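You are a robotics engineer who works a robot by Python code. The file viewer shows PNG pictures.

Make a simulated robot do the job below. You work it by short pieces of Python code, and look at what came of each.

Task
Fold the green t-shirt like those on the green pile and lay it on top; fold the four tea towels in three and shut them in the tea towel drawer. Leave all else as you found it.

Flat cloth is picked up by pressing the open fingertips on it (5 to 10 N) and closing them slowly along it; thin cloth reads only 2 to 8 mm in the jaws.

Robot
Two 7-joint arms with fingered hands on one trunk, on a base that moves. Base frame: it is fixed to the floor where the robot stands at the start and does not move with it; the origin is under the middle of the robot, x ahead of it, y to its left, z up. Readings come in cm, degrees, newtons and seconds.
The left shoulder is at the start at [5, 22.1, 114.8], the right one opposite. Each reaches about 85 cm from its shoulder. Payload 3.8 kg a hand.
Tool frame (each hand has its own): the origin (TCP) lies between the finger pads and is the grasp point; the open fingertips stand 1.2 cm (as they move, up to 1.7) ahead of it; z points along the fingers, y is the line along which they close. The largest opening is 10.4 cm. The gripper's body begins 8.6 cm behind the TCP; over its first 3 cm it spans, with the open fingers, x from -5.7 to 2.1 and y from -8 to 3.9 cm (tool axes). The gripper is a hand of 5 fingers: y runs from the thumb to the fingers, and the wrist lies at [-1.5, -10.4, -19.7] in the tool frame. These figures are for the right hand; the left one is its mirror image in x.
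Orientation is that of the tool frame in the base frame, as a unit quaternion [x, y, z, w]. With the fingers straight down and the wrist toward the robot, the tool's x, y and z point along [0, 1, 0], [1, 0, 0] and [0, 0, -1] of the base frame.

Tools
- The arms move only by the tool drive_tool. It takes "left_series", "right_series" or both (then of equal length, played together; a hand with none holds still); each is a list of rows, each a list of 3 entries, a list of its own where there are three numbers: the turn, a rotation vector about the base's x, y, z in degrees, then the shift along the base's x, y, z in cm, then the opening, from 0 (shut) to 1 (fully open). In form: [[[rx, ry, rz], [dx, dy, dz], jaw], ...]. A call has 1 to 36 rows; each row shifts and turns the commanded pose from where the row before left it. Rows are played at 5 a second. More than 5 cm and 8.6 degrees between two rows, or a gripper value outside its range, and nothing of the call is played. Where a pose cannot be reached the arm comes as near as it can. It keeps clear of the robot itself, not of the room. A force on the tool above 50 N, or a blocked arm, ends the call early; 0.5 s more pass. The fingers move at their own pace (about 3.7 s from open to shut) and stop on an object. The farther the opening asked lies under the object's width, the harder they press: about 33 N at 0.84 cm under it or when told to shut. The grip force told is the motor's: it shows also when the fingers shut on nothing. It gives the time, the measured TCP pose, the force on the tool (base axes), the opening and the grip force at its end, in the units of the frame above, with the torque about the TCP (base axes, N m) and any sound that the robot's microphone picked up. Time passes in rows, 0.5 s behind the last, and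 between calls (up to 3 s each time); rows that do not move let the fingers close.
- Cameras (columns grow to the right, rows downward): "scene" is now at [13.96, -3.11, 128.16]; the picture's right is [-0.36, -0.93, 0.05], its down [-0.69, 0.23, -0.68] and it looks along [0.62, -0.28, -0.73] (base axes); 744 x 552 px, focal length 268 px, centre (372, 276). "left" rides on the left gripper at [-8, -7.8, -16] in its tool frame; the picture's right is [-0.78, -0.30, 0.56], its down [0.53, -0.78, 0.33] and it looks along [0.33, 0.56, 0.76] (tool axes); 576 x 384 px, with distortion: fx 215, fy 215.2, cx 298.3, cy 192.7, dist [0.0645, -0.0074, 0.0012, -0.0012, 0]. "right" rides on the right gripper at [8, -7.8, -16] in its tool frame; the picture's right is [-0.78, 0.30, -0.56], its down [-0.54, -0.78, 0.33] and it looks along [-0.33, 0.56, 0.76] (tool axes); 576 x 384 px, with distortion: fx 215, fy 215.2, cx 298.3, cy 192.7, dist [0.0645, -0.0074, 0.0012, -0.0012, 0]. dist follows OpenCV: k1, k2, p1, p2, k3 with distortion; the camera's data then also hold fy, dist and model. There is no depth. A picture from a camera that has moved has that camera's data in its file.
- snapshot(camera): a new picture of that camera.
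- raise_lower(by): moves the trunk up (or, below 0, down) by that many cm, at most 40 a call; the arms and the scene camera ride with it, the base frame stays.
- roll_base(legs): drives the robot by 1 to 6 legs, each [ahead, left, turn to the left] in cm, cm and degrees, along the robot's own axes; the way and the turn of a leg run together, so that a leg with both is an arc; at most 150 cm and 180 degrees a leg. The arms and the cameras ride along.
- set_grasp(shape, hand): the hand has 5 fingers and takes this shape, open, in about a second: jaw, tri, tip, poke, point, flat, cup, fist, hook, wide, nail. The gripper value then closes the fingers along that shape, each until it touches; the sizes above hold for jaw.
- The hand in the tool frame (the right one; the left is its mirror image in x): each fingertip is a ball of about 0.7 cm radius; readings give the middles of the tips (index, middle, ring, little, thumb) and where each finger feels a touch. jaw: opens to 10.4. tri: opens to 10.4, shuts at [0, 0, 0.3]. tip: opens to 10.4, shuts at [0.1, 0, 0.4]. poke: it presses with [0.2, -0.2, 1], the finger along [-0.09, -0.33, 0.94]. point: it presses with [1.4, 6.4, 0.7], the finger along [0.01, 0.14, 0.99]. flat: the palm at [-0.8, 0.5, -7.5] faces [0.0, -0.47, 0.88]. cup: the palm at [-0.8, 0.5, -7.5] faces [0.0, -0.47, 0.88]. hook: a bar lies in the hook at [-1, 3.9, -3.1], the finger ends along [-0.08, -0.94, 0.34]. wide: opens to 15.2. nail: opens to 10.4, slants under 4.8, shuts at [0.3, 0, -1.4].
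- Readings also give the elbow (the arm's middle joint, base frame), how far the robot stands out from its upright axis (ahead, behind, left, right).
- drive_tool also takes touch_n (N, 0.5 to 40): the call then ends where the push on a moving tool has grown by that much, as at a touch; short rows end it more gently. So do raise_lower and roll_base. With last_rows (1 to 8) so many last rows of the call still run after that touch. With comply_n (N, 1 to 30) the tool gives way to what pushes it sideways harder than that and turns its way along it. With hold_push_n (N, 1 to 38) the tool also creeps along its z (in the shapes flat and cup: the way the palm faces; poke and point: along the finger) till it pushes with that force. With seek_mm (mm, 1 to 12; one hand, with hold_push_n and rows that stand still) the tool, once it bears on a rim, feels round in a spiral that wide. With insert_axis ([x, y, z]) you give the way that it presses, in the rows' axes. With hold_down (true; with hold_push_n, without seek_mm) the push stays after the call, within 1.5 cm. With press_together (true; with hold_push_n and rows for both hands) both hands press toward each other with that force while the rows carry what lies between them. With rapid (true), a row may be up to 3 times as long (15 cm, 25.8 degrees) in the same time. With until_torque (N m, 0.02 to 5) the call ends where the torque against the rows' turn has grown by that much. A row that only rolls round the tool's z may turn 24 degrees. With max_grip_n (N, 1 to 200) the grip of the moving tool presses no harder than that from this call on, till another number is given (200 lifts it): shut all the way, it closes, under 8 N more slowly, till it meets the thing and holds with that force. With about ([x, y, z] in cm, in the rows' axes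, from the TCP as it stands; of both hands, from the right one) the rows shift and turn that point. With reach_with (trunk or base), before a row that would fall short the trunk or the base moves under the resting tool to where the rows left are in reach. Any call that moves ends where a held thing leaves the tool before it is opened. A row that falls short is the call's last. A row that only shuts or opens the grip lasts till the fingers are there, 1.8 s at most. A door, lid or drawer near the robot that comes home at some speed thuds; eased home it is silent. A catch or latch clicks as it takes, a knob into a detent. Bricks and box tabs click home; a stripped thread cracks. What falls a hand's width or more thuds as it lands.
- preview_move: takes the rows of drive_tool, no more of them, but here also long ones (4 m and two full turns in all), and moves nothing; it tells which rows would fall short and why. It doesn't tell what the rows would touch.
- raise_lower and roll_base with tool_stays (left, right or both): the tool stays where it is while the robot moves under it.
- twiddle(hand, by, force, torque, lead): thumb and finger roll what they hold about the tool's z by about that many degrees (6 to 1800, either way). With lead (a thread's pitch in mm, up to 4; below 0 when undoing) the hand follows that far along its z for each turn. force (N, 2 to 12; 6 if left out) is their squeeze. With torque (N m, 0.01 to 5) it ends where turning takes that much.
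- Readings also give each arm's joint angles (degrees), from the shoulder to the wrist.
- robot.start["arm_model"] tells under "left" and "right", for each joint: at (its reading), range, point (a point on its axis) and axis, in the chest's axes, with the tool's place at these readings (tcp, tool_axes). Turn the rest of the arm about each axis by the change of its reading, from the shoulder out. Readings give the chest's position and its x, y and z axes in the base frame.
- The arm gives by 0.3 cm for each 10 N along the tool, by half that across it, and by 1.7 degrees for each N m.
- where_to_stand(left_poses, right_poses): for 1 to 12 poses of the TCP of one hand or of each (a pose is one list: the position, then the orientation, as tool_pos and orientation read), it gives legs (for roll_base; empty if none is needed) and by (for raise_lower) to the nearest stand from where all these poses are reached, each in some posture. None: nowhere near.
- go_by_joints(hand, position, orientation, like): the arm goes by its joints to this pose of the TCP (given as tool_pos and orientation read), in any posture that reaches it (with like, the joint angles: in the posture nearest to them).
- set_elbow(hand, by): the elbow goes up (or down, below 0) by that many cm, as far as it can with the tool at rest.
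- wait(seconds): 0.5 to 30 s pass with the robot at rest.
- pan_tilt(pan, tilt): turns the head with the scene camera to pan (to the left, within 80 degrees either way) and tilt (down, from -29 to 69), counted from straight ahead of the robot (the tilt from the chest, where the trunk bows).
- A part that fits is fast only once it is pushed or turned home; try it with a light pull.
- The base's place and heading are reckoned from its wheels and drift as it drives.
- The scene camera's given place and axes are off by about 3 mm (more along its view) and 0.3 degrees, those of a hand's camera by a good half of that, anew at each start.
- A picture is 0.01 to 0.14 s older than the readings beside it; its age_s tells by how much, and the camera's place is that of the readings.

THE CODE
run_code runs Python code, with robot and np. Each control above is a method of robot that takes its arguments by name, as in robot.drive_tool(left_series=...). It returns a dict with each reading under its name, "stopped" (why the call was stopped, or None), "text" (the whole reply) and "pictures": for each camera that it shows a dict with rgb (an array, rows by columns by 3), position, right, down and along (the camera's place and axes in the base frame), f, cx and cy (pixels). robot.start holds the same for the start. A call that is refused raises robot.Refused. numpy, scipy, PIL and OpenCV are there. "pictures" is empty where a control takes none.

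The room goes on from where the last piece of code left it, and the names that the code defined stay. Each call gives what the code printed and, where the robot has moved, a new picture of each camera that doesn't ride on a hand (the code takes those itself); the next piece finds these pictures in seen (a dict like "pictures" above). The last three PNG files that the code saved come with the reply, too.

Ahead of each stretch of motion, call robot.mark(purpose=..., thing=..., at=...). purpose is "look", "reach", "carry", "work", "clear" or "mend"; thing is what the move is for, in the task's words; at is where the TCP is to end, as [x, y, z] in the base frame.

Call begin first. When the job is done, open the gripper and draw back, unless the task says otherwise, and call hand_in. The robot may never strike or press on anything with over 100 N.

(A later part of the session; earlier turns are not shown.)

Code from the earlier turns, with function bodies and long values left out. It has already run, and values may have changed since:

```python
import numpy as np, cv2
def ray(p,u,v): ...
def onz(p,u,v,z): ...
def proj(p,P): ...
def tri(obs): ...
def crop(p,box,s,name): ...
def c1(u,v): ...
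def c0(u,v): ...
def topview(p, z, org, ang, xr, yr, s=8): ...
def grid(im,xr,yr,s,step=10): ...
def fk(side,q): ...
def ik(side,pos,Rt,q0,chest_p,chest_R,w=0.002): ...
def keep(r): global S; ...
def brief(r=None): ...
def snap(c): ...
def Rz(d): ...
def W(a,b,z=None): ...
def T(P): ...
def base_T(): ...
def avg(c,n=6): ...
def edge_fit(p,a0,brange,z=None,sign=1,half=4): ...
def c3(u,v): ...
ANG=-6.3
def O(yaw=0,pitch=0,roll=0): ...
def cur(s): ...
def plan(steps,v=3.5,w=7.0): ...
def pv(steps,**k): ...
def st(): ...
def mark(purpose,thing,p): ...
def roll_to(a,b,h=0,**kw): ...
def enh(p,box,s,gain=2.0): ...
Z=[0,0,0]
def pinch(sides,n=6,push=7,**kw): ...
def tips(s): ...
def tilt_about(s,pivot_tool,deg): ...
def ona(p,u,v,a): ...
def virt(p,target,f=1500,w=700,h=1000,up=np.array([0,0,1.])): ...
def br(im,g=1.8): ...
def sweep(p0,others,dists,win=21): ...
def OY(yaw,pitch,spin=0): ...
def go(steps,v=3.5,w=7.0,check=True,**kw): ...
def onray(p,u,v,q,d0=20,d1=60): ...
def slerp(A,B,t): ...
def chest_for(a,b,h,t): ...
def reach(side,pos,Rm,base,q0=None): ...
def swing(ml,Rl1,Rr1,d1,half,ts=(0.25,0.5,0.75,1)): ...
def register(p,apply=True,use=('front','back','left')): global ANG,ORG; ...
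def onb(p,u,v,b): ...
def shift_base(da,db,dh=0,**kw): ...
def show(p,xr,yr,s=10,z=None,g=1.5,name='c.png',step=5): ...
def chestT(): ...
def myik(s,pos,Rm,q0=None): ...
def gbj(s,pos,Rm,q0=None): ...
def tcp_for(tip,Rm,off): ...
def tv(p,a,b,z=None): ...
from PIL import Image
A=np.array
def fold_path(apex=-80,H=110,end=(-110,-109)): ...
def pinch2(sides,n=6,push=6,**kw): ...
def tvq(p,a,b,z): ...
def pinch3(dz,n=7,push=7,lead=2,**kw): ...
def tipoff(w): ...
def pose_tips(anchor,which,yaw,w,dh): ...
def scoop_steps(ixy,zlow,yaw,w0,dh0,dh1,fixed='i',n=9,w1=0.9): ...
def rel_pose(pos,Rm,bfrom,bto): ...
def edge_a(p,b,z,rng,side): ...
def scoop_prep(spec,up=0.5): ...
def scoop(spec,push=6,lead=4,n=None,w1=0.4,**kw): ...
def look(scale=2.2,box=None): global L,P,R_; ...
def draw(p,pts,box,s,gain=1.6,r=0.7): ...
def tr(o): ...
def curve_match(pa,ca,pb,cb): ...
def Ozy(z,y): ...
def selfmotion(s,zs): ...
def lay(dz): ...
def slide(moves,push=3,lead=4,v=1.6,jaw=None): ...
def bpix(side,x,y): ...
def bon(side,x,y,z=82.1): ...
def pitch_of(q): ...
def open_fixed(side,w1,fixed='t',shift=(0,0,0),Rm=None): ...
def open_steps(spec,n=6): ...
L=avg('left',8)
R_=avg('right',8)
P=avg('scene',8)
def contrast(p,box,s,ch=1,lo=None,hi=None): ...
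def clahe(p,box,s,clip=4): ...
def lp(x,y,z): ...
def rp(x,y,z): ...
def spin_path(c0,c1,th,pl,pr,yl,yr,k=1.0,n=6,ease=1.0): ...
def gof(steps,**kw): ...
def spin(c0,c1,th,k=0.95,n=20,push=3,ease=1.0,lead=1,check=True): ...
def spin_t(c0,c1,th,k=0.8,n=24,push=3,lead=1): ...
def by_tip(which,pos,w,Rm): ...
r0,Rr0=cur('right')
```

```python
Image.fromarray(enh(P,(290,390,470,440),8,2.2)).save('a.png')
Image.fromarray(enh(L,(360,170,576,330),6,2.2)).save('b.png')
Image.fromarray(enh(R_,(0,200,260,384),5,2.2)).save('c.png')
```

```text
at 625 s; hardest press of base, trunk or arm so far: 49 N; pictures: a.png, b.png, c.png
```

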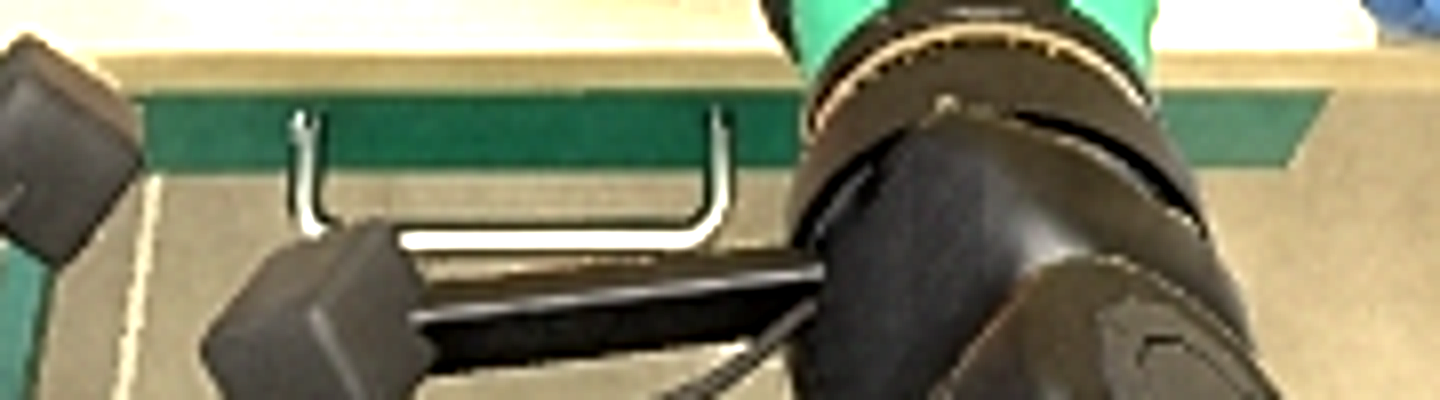

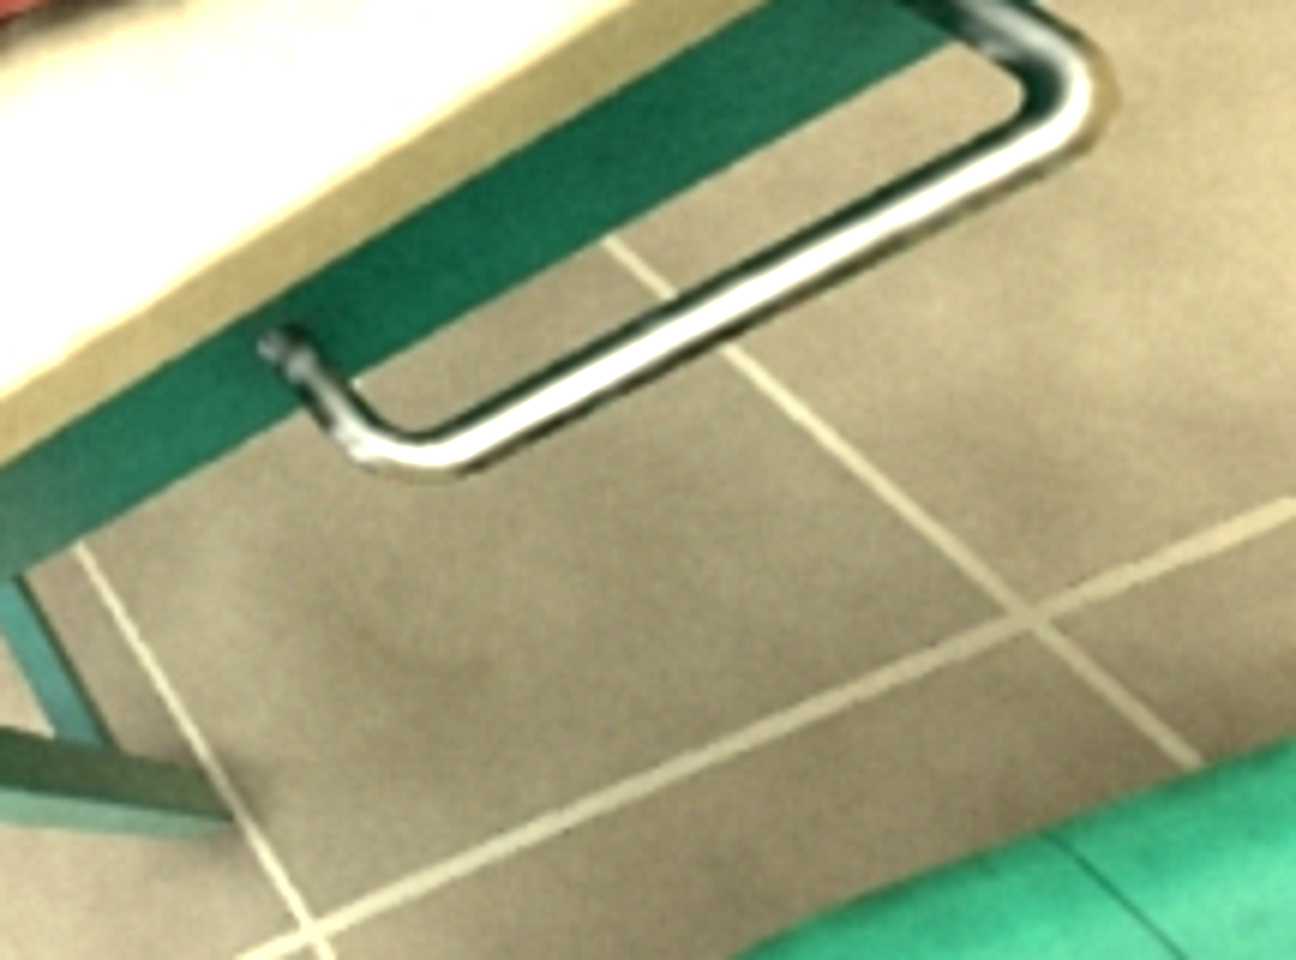

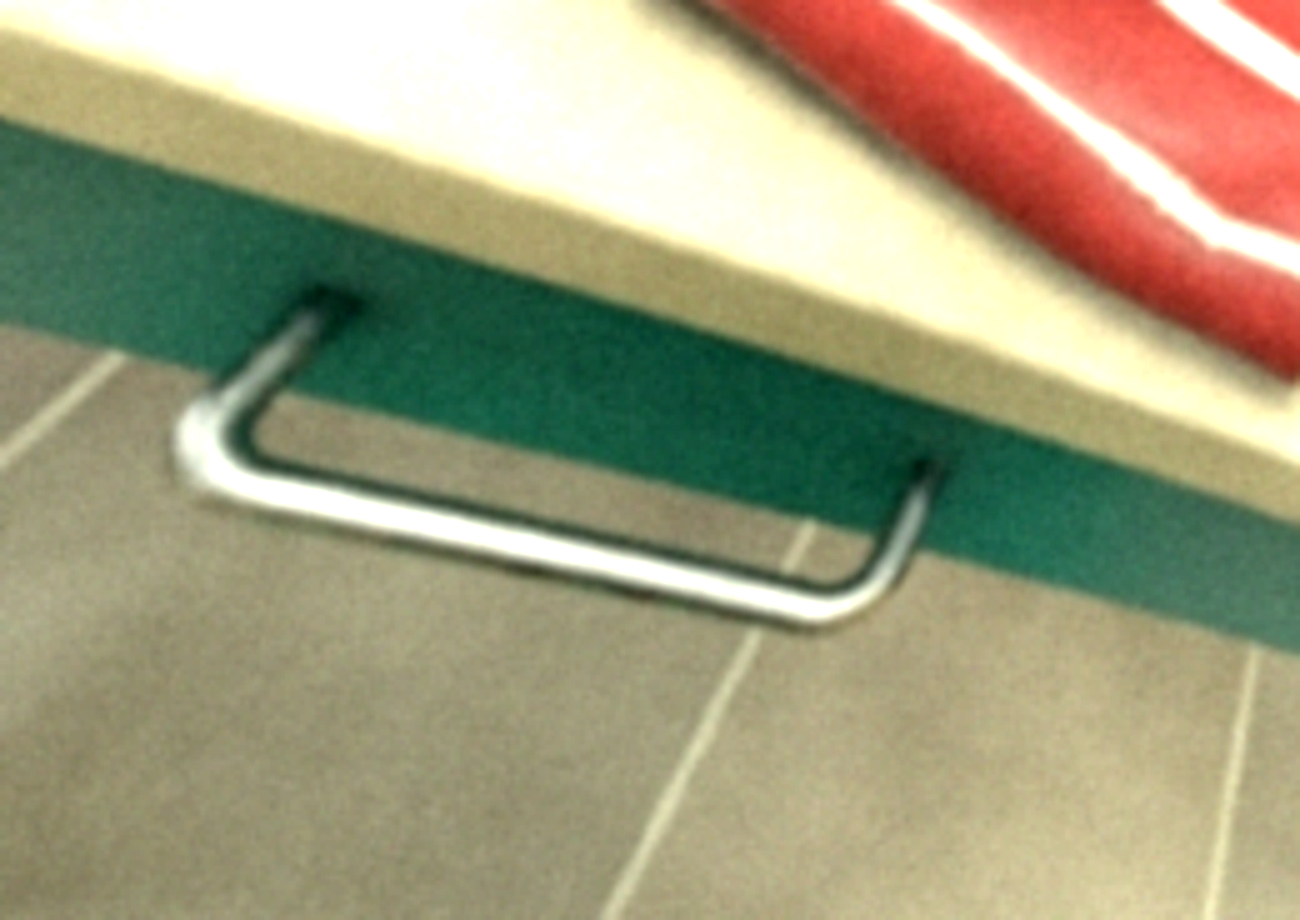

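```python
pS=lambda x,y:(P,x/8+290,y/8+390); pL=lambda x,y:(L,x/6+360,y/6+170); pR=lambda x,y:(R_,x/5,y/5+200)
print('left bend',tr([pL(400,452),pR(215,455)]),'right bend',tr([pL(1072,95),pR(850,597)]),tr([pL(1072,95),pR(850,597),pS(708,228)]))
print('left root',tr([pL(280,343),pR(335,305)]),tr([pL(280,343),pR(335,305),pS(305,118)]))
print('right root',tr([pR(930,468),pS(718,115)]))
def ona(p,u,v,a):
    o,d=ray(p,u,v); o=T(o); d=Rz(-ANG)@d; return (o+d*(a-o[0])/d[0]).round(1)
for a in (-3.5,-3,-2.5): print(a,ona(*pL(760,290),a),ona(*pR(540,548),a),ona(*pS(550,237),a))
for a in (0.5,1.0,1.5,2): print('bottom edge',a,ona(*pL(605,236),a),ona(*pR(812,519),a),ona(*pS(1288,168),a))
print('table lower edge',ona(*pL(400,230),0),ona(*pR(650,305),0),ona(*pS(600,90),0))
print('table upper edge',ona(*pL(330,165),0),ona(*pR(650,232),0),ona(*pS(600,52),0))
```

```text
left bend (array([  0.2, -25.5,  72.3]), 0.35) right bend (array([  0.3, -36.8,  71.9]), 0.3) (array([  0.1, -37. ,  71.2]), 0.76)
left root (array([  3.2, -25.1,  71.9]), 0.43) (array([  2.4, -25.2,  73. ]), 0.72)
right root (array([  1.6, -37. ,  75.3]), 0.58)
-3.5 [ -3.5 -28.6  85.1] [ -3.5 -31.1  83.1] [ -3.5 -32.8  79.7]
-3 [ -3.  -29.   82.9] [ -3.  -31.1  81.6] [ -3.  -32.7  78.1]
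-2.5 [ -2.5 -29.5  80.8] [ -2.5 -31.   80.1] [ -2.5 -32.6  76.4]
bottom edge 0.5 [  0.5 -29.9  75.3] [  0.5 -34.9  75.6] [  0.5 -53.8  72.7]
bottom edge 1.0 [  1.  -30.2  73.7] [  1.  -35.1  74.3] [  1.  -54.2  71.2]
bottom edge 1.5 [  1.5 -30.5  72. ] [  1.5 -35.3  73. ] [  1.5 -54.6  69.8]
bottom edge 2 [  2.  -30.8  70.3] [  2.  -35.4  71.7] [  2.  -55.   68.3]
table lower edge [  0.  -27.   81.4] [ -0.  -30.4  82.7] [  0. -34.  80.]
table upper edge [  0.  -26.7  84.3] [  0.  -29.9  84.6] [  0.  -34.   82.6]
at 625 s; hardest press of base, trunk or arm so far: 49 N; pictures: none, as the robot has not moved
```

```python
mark('reach','tea towel drawer',(-8,-31,76))
roll_to(-63,-58,0)
look(1.5); register(P,use=('front','back','left')); st()
Image.fromarray(enh(P,(130,250,450,400),4,2.0)).save('a.png')
Image.fromarray(np.concatenate([enh(L,(0,0,576,384),1.4,1.5),enh(R_,(0,0,576,384),1.4,1.5)],1)).save('b.png')
print({k:v for k,v in S.items() if 'stands' in k or 'axis' in k})
```

```text
reg [-0.73 -0.02] deg 0.08 {'l': (23, -0.0), 'b': (50, -0.0), 'f': (44, 1.11)}
t 628.4 stopped: None base [-63.2 -57.4  -0.2] chest [-64.6 -57.7 125.3] pitch 2.7 trunk [-32.4, 13.3]
  left [-28.6 -40.   85.2] y [ 0.99 -0.07  0.07] z [ 0.07 -0.01 -1.  ] F [-0.2 -0.1 -0.3] w 5.89 g 0.0 q [-20, 36, -17, 135, 1, -64, 36] elb [-67. -19. 102.]
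  right [-28.4 -62.4  91. ] y [ 0.92 -0.07  0.37] z [ 0.37 -0.03 -0.93] F [-0.4  1.4 -0.6] w 4.7 g 0.1 q [-4, 25, -53, 133, -42, -78, 60] elb [-62. -90.  98.]
   hardest press of base, trunk or arm so far 49 N
   stops so far 1
{'stands out': [40.0, 33.0, 46.0, 39.0]}
at 628 s; hardest press of base, trunk or arm so far: 49 N; pictures: scene, a.png, b.png
```

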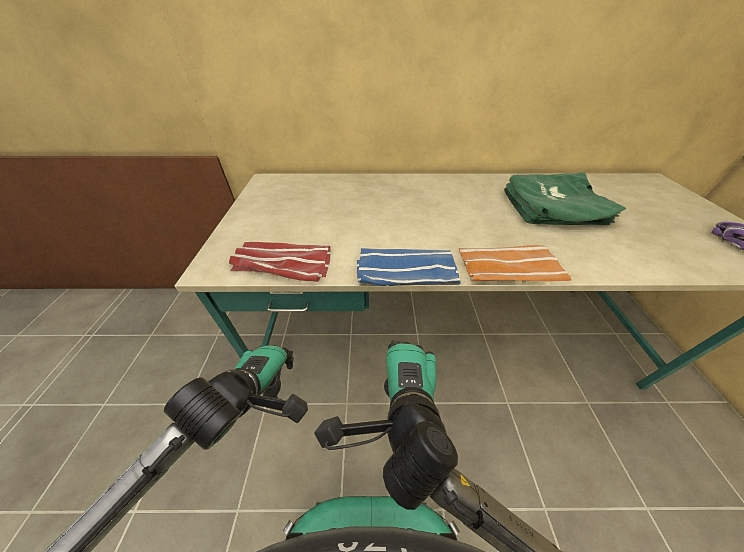

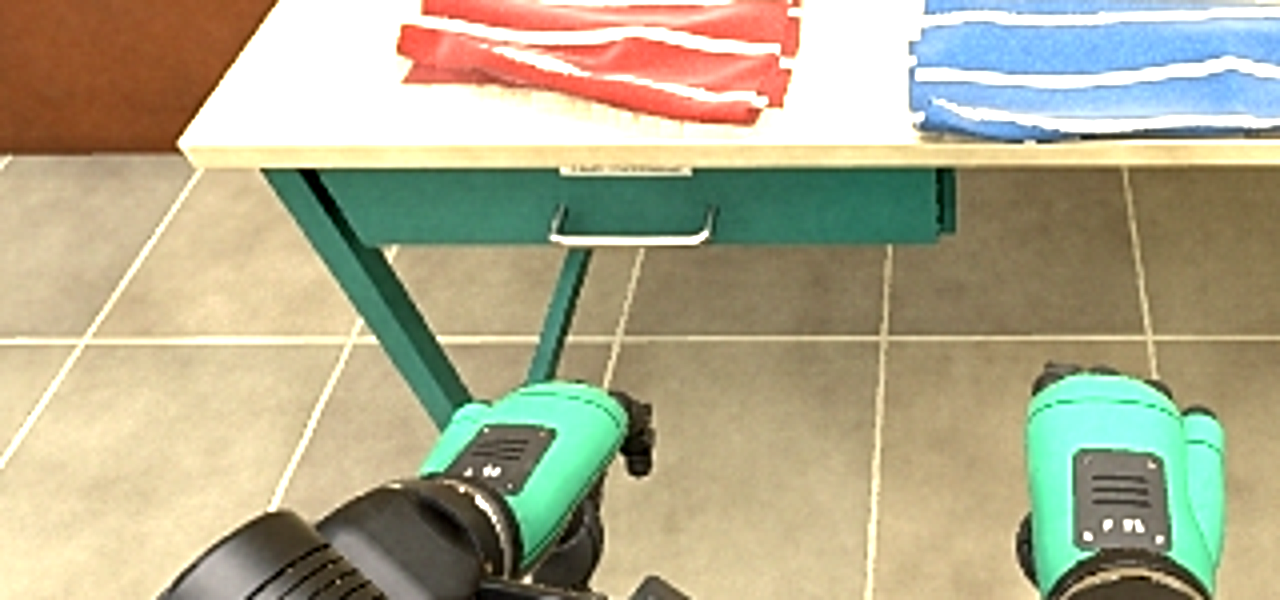

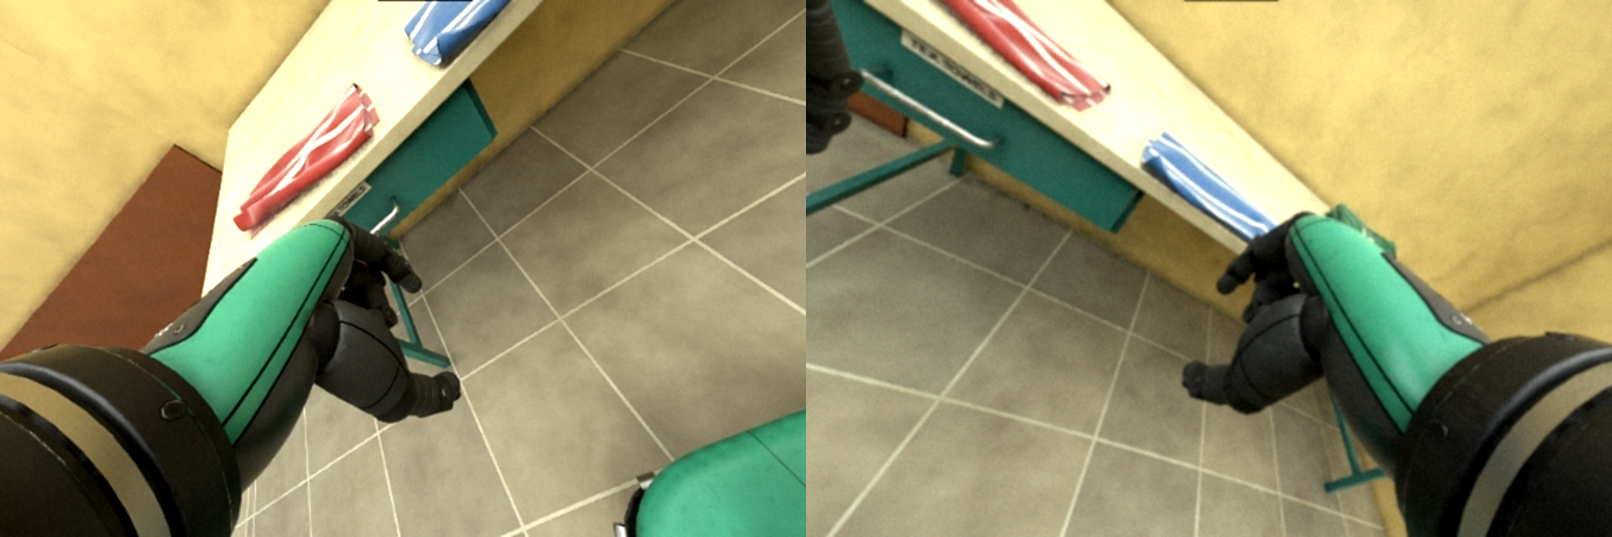

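```python
print(tr([(P,130+628/4,250+240/4),(R_,(925-806)/1.4,110/1.4)]), tr([(P,130+705/4,250+237/4),(R_,(988-806)/1.4,144/1.4),(L,395/1.4,210/1.4)]))
for t in (2,-1):
  q0=[30,20,-20,70,0,30,0]
  for a in (-9,0,-10,-20,-30,-40):
    z=77 if a==-9 else 72
    r=reach('left',(a,-31,z),OY(0,60),(-63.2,-57.4,0,t),q0); q0=r[0]; print(t,a,r)
```

```text
(array([ -2.4, -32.4,  74.9]), 0.26) (array([ -1.2, -37.4,  73.7]), 0.92)
2 -9 ([-6, 10, 0, 90, 9, 20, 1], np.float64(0.0), [-63.0, -30.0, 88.0], [-31.0, -30.0, 78.0])
2 0 ([17, 9, -4, 56, 7, 31, 3], np.float64(0.0), [-51.0, -31.0, 89.0], [-22.0, -30.0, 73.0])
2 -10 ([-4, 9, -1, 79, 8, 29, 2], np.float64(0.0), [-61.0, -31.0, 88.0], [-32.0, -30.0, 73.0])
2 -20 ([-22, 9, 1, 92, 8, 34, 2], np.float64(0.0), [-70.0, -30.0, 90.0], [-42.0, -30.0, 73.0])
2 -30 ([-38, 9, 3, 99, 8, 43, 2], np.float64(0.0), [-77.0, -31.0, 94.0], [-52.0, -30.0, 73.0])
2 -40 ([-52, 8, 3, 100, 7, 55, 2], np.float64(0.0), [-82.0, -31.0, 99.0], [-62.0, -30.0, 73.0])
-1 -9 ([-8, 10, 2, 98, 8, 15, 2], np.float64(0.0), [-63.0, -30.0, 85.0], [-31.0, -30.0, 78.0])
-1 0 ([13, 9, -2, 69, 7, 24, 3], np.float64(0.0), [-53.0, -31.0, 85.0], [-22.0, -30.0, 73.0])
-1 -10 ([-7, 9, 1, 88, 7, 24, 2], np.float64(0.0), [-63.0, -31.0, 85.0], [-32.0, -30.0, 73.0])
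-1 -20 ([-25, 9, 3, 101, 7, 30, 2], np.float64(0.0), [-71.0, -31.0, 88.0], [-42.0, -30.0, 73.0])
-1 -30 ([-42, 8, 4, 107, 7, 40, 3], np.float64(0.0), [-78.0, -31.0, 93.0], [-52.0, -30.0, 73.0])
-1 -40 ([-56, 7, 5, 108, 6, 53, 3], np.float64(0.0), [-83.0, -31.0, 99.0], [-62.0, -30.0, 73.0])
at 628 s; hardest press of base, trunk or arm so far: 49 N; pictures: none, as the robot has not moved
```

```python
cp_,cR_=chest_for(-63.2,-57.4,0,1)
q0=A(S['left_joint angles'],float)
q1,e,_=ik('left',(-11,-31,79),OY(0,58),A([-6,10,0,92,9,18,1.]),cp_,cR_); print(q1.round(),e)
for t in np.linspace(0,1,7):
    p,Rm,pts=fk('left',q0+(q1-q0)*t); print(round(t,2),(cR_@p+cp_).round(1),(cR_@pts[3]+cp_).round())
```

```text
[-12.  10.   2. 102.   9.  12.   1.] 0.00021924471577416843
0.0 [-30.  -39.7  73.5] [-67. -19.  93.]
0.17 [-25.3 -39.9  73.6] [-67. -21.  92.]
0.33 [-20.9 -39.5  74.2] [-67. -22.  91.]
0.5 [-17.1 -38.3  75.3] [-67. -24.  90.]
0.67 [-14.1 -36.4  76.5] [-66. -26.  89.]
0.83 [-12.  -33.9  77.8] [-66. -28.  88.]
1.0 [-11. -31.  79.] [-65. -30.  88.]
at 628 s; hardest press of base, trunk or arm so far: 49 N; pictures: none, as the robot has not moved
```

```python
mark('reach','tea towel drawer',(-9,-31,77.5))
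keep(robot.raise_lower(by=-9))
gbj('left',(-9,-31,77.5),OY(0,58),q0=[-8,10,2,98,8,15,2])
look(1.5); st()
Image.fromarray(enh(L,(150,60,480,320),4,1.8)).save('a.png')
Image.fromarray(enh(R_,(0,0,330,260),4,1.8)).save('b.png')
Image.fromarray(enh(P,(180,220,420,360),5,1.8)).save('c.png')
```

```text
like [-8. 10.  2. 97.  8. 14.  2.] 0.0 elbow [-63. -30.  87.]
t 632.4 stopped: None base [-63.2 -57.3  -0.2] chest [-62.1 -57.6 116.2] pitch 7.5 trunk [-23.4, 22.3]
  left [ -9.  -31.   77.5] y [0.53 0.   0.85] z [ 0.85 -0.   -0.53] F [ 0.2 -0.2 -0.6] w 5.88 g 0.1 q [-8, 10, 2, 97, 7, 14, 3] elb [-63. -30.  87.]
  right [-28.3 -62.3  82. ] y [ 0.93 -0.06  0.37] z [ 0.37 -0.03 -0.93] F [-1.1  1.3 -0.7] w 4.7 g 0.0 q [-23, 8, -42, 136, -53, -62, 44] elb [-71. -82.  89.]
   hardest press of base, trunk or arm so far 49 N
   stops so far 1
at 632 s; hardest press of base, trunk or arm so far: 49 N; pictures: scene, a.png, b.png, c.png
```

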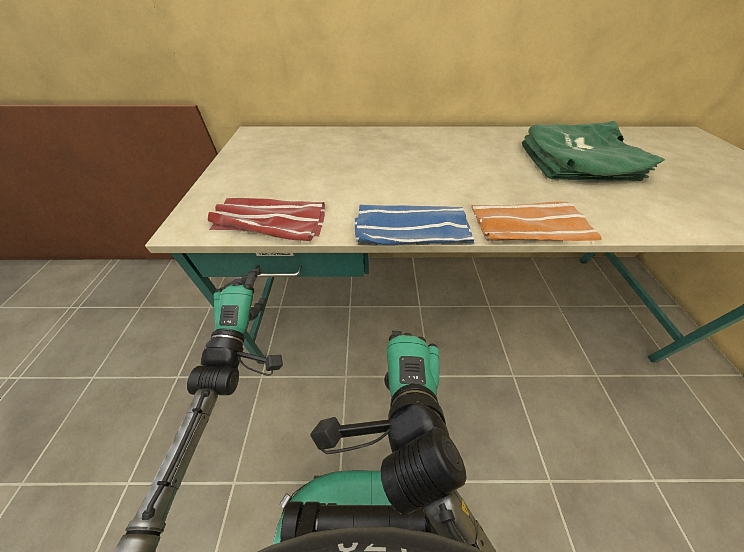

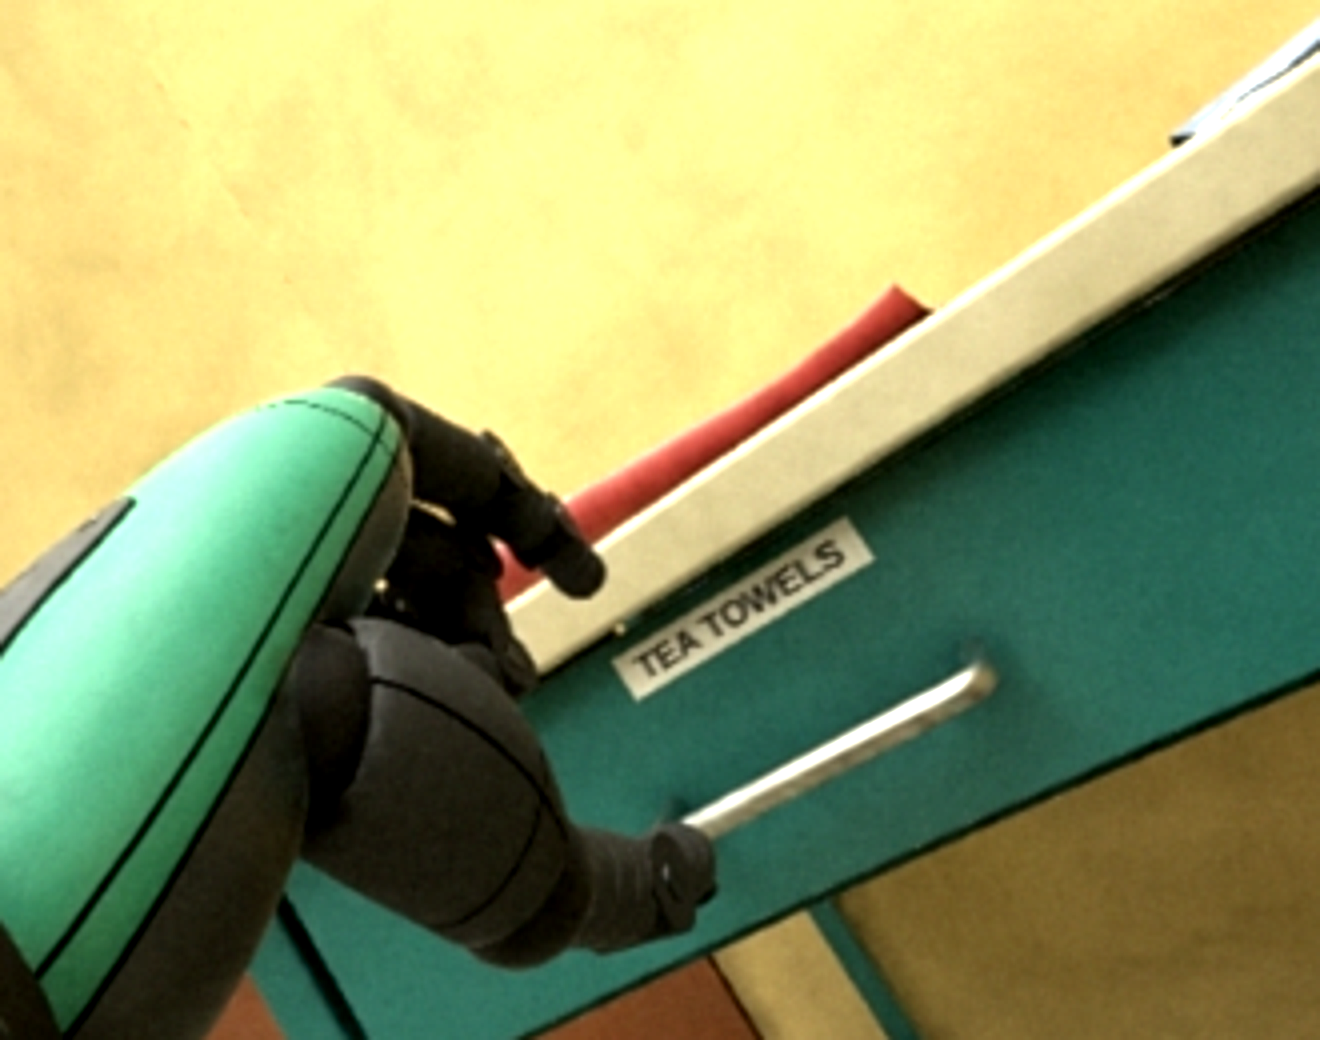

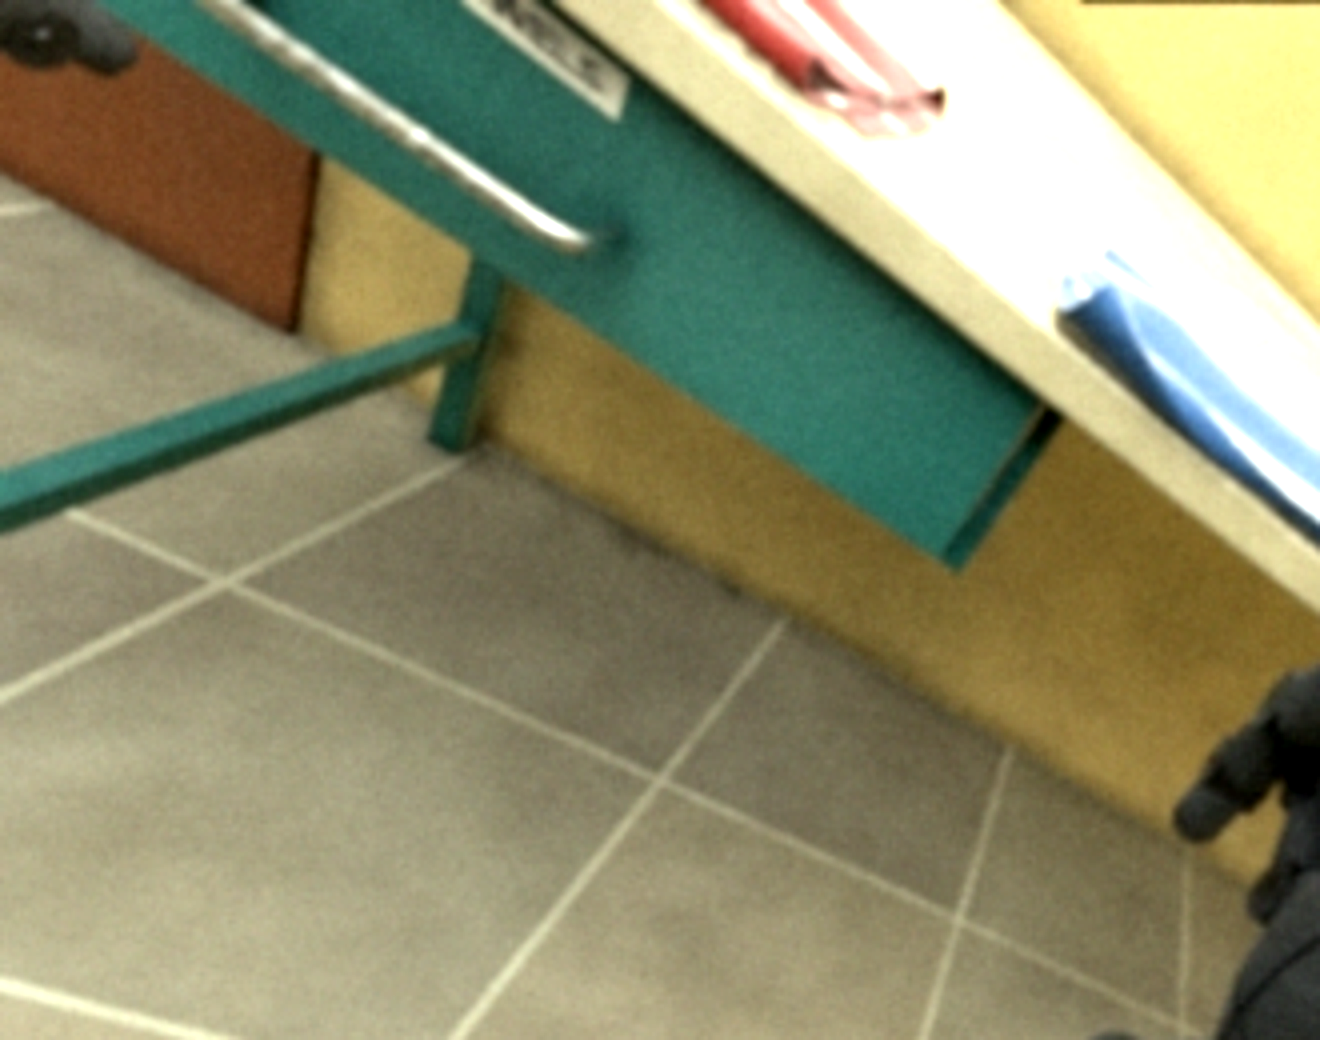

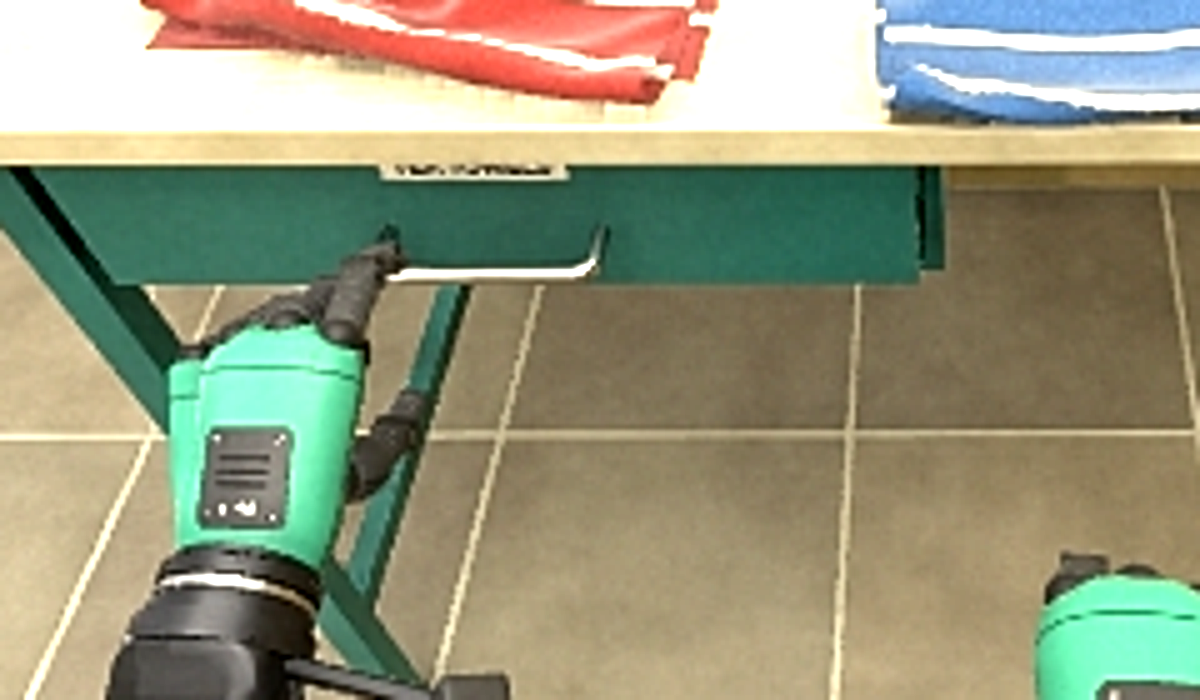

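```python
pL=lambda x,y:(L,x/4+150,y/4+60); pR=lambda x,y:(R_,x/4,y/4); pS=lambda x,y:(P,x/5+180,y/5+220)
print('right bend',tr([pL(980,680),pR(570,240)]),tr([pL(980,680),pS(588,268)]),tr([pL(980,680),pR(570,240),pS(588,268)]))
print('label corner',tr([pL(873,558),pR(617,120)]),tr([pL(873,558),pS(568,180)]))
print('front lower right',tr([pR(940,553),pS(920,283)]))
for a in (-2,-1,0,1): print(a,ona(*pL(850,750),a),ona(*pS(490,273),a),ona(*pR(400,128),a),'table top',ona(*pL(1000,272),a),'under',ona(*pL(1000,378),a))
```

```text
right bend (array([  3.8, -36.4,  70.7]), 0.41) (array([  0.7, -36.7,  71.3]), 0.13) (array([  0.8, -36.9,  71.7]), 0.8)
label corner (array([  7. , -35.5,  75.3]), 0.26) (array([  3.5, -36. ,  75.6]), 0.08)
front lower right (array([  0.8, -55.3,  69.9]), 0.1)
-2 [ -2. -33.  72.] [ -2.  -32.4  74.1] [ -2.  -33.2  73.8] table top [ -2.  -43.   80.8] under [ -2.  -41.6  78.6]
-1 [ -1.  -32.8  71.6] [ -1.  -31.9  72.9] [ -1.  -32.7  73.3] table top [ -1.  -43.2  80.9] under [ -1.  -41.7  78.5]
0 [  0.  -32.6  71.3] [  0.  -31.3  71.8] [  0.  -32.2  72.8] table top [  0.  -43.3  80.9] under [  0.  -41.9  78.5]
1 [  1.  -32.3  71. ] [  1.  -30.8  70.6] [  1.  -31.6  72.2] table top [  1.  -43.5  81. ] under [  1.  -42.   78.5]
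at 632 s; hardest press of base, trunk or arm so far: 49 N; pictures: none, as the robot has not moved
```

```python
mark('reach','tea towel drawer',(0.7,-31,71))
gof([dict(l=((-4.5,-31,73.0),OY(0,62),0.33),r=((-16,-78,88),OY(8,22),0.45),n=6)])
L=avg('left',3)
Image.fromarray(draw(L,[(0.3,b,71.2) for b in(-27,-31,-35)]+list(tips('left')[[0,4]]),(200,120,440,320),4,1.8,0.45)).save('a.png')
st()
```

```text
t 634.6 stopped: None base [-63.2 -57.3  -0.2] chest [-62.1 -57.6 116.2] pitch 7.5 trunk [-23.4, 22.3]
  left [ -4.4 -31.   73. ] y [ 0.47 -0.    0.88] z [ 0.88  0.   -0.47] F [ 0.5 -0.1 -0.5] w 3.44 g 0.0 q [4, 9, -1, 74, 6, 28, 3] elb [-57. -31.  87.]
  right [-16.  -78.   87.9] y [0.92 0.13 0.38] z [ 0.37  0.05 -0.93] F [-1.   1.2 -0.7] w 4.66 g 0.1 q [-4, 34, -5, 136, 13, -59, 24] elb [-60. -96.  91.]
   left joints allow a turn about the tool's z of [280.0, -40.0]
   right joints allow a turn about the tool's z of [90.0, -240.0]
   hardest press of base, trunk or arm so far 49 N
   stops so far 1
at 635 s; hardest press of base, trunk or arm so far: 49 N; pictures: scene, a.png
```

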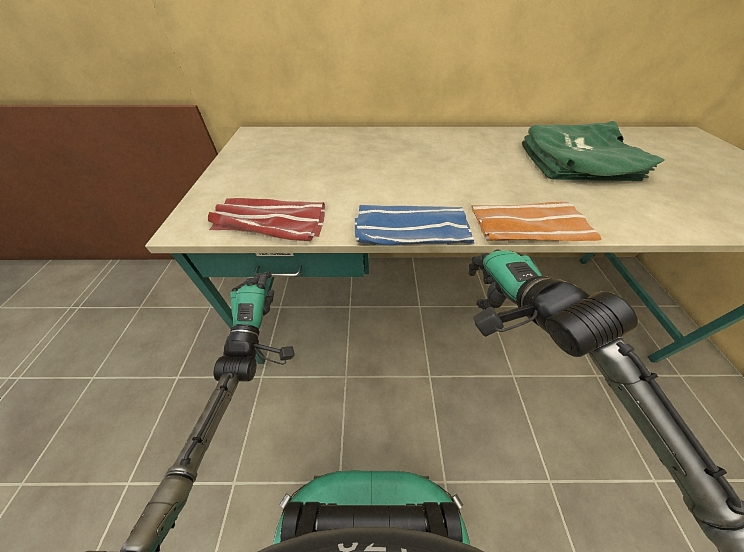

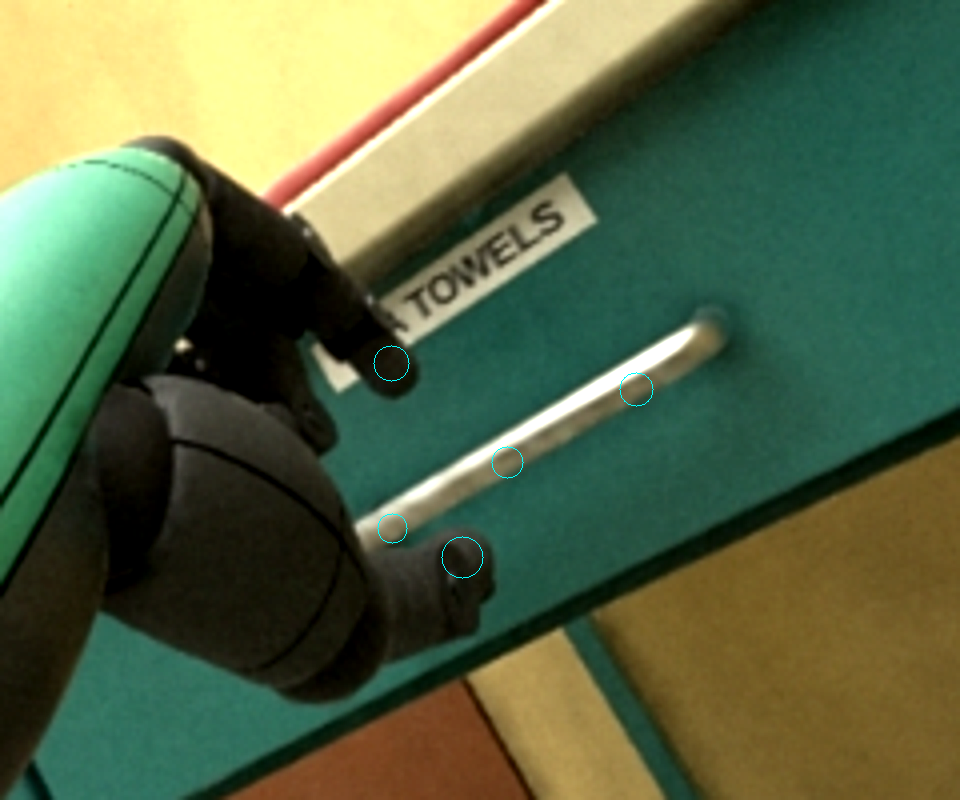

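```python
r=go([dict(l=((0.8,-31,71.3),OY(0,62),0.33),v=1.5)],touch_n=6)
st()
go([dict(l=(None,None,0.0),n=5)])
st(); print(tips('left')[[0,4]].round(1))
L=avg('left',3); Image.fromarray(enh(L,(200,120,440,320),4,1.8)).save('a.png')
```

```text
t 637.3 stopped: None base [-63.2 -57.3  -0.2] chest [-62.1 -57.6 116.2] pitch 7.5 trunk [-23.4, 22.3]
  left [  0.8 -31.1  71.3] y [ 0.47 -0.    0.88] z [ 0.88  0.   -0.47] F [ 0.3  0.2 -0.4] w 3.44 g 0.0 q [18, 9, -3, 55, 6, 34, 4] elb [-50. -31.  88.]
  right [-15.9 -78.   87.9] y [0.92 0.13 0.38] z [ 0.37  0.05 -0.93] F [-1.   1.  -0.5] w 4.66 g 0.0 q [-4, 34, -6, 136, 13, -59, 24] elb [-60. -96.  91.]
   left joints allow a turn about the tool's z of [280.0, -50.0]
   hardest press of base, trunk or arm so far 49 N
   stops so far 1
t 640.0 stopped: None base [-63.2 -57.3  -0.2] chest [-62.  -57.6 116.2] pitch 7.5 trunk [-23.4, 22.3]
  left [  0.9 -31.2  71.2] y [0.47 0.   0.88] z [ 0.88  0.   -0.47] F [ 4.  -1.6  0. ] w 0.0 g 33.0 q [18, 8, -3, 55, 6, 34, 4] elb [-50. -31.  88.]
  right [-15.9 -78.   87.9] y [0.92 0.13 0.37] z [ 0.37  0.05 -0.93] F [-0.9  1.1 -0.8] w 4.66 g 0.0 q [-4, 34, -6, 136, 13, -59, 24] elb [-60. -96.  91.]
   left_mean force [1.58, -0.31, -0.36]
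   left_touch [[-0.42, 0.4, -1.14], None, None, None, [0.0, -0.41, -0.3]]
   right_mean force [-0.96, 1.21, -0.66]
   left joints allow a turn about the tool's z of [280.0, -50.0]
   hardest press of base, trunk or arm so far 49 N
   stops so far 1
[[  1.2 -31.5  71.1]
 [  0.7 -31.1  70.6]]
at 640 s; hardest press of base, trunk or arm so far: 49 N; pictures: scene, a.png
```

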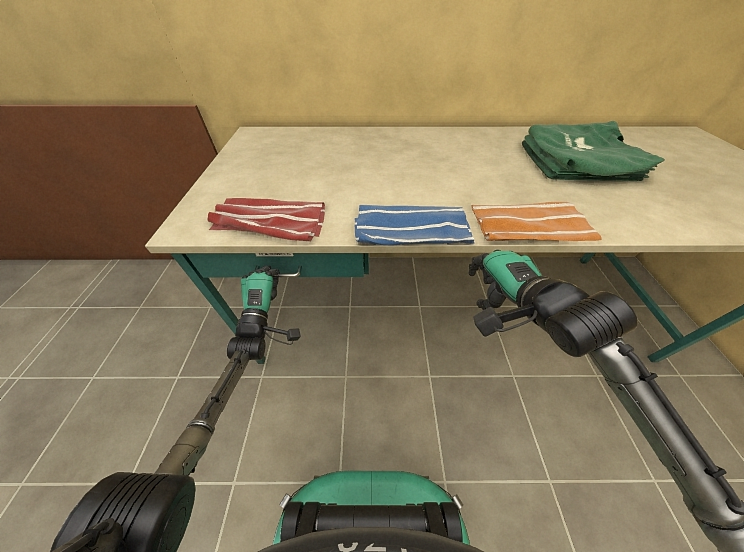

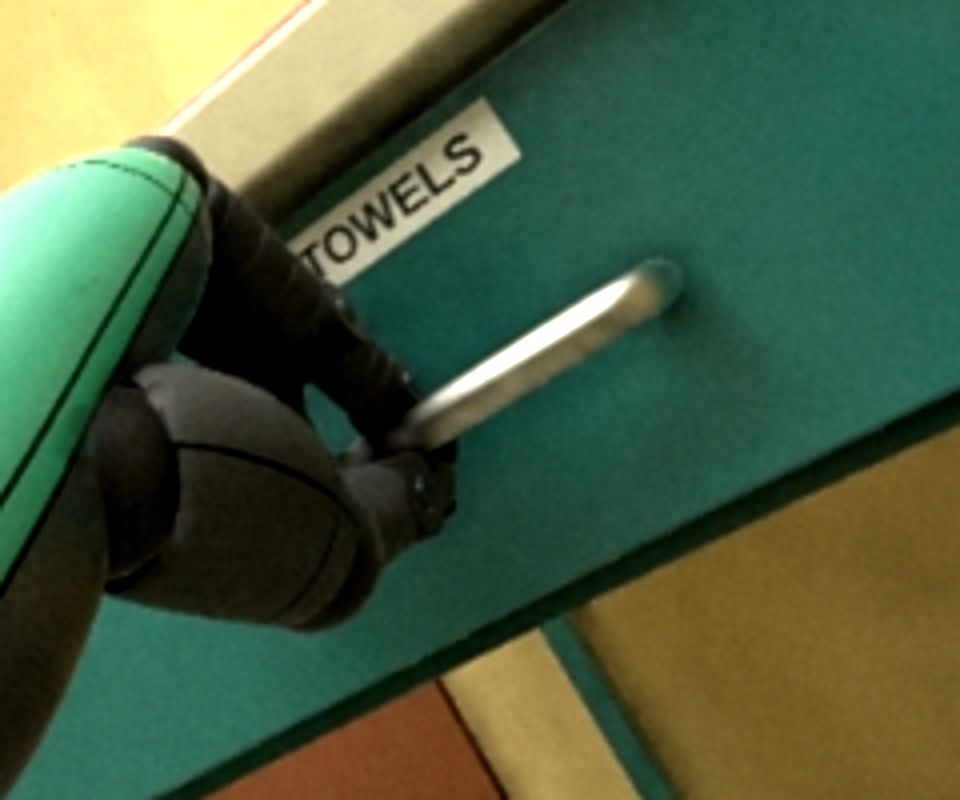

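```python
mark('work','tea towel drawer',(-19,-31,71.3))
d=(Rz(ANG)@A([-1,0,0]))
rows=[[Z,(d*x).tolist(),0.0] for x in [0.5,1,1.5]+[2]*7+[1.5,1.5]]
keep(robot.drive_tool(left_series=rows,comply_n=6))
st(); look(1.5)
Image.fromarray(enh(P,(100,200,440,420),4,1.8)).save('a.png')
```

```text
t 642.8 stopped: None base [-63.2 -57.3  -0.2] chest [-62.1 -57.6 116.2] pitch 7.5 trunk [-23.4, 22.3]
  left [-19.1 -31.1  71.2] y [0.47 0.   0.88] z [ 0.88  0.   -0.47] F [ 3.6 -0.8 -0.4] w 0.0 g 32.8 q [-21, 8, 2, 91, 7, 36, 2] elb [-69. -31.  89.]
  right [-15.9 -78.   87.9] y [0.92 0.13 0.38] z [ 0.37  0.05 -0.93] F [-1.1  1.  -0.9] w 4.66 g 0.1 q [-4, 34, -6, 136, 13, -59, 24] elb [-60. -96.  91.]
   left_touch [[-0.29, 0.48, -1.07], None, None, None, [0.0, -0.4, -0.43]]
   left joints allow a turn about the tool's z of [110.0, -30.0]
   hardest press of base, trunk or arm so far 49 N
   stops so far 1
at 643 s; hardest press of base, trunk or arm so far: 49 N; pictures: scene, b.png, a.png
```

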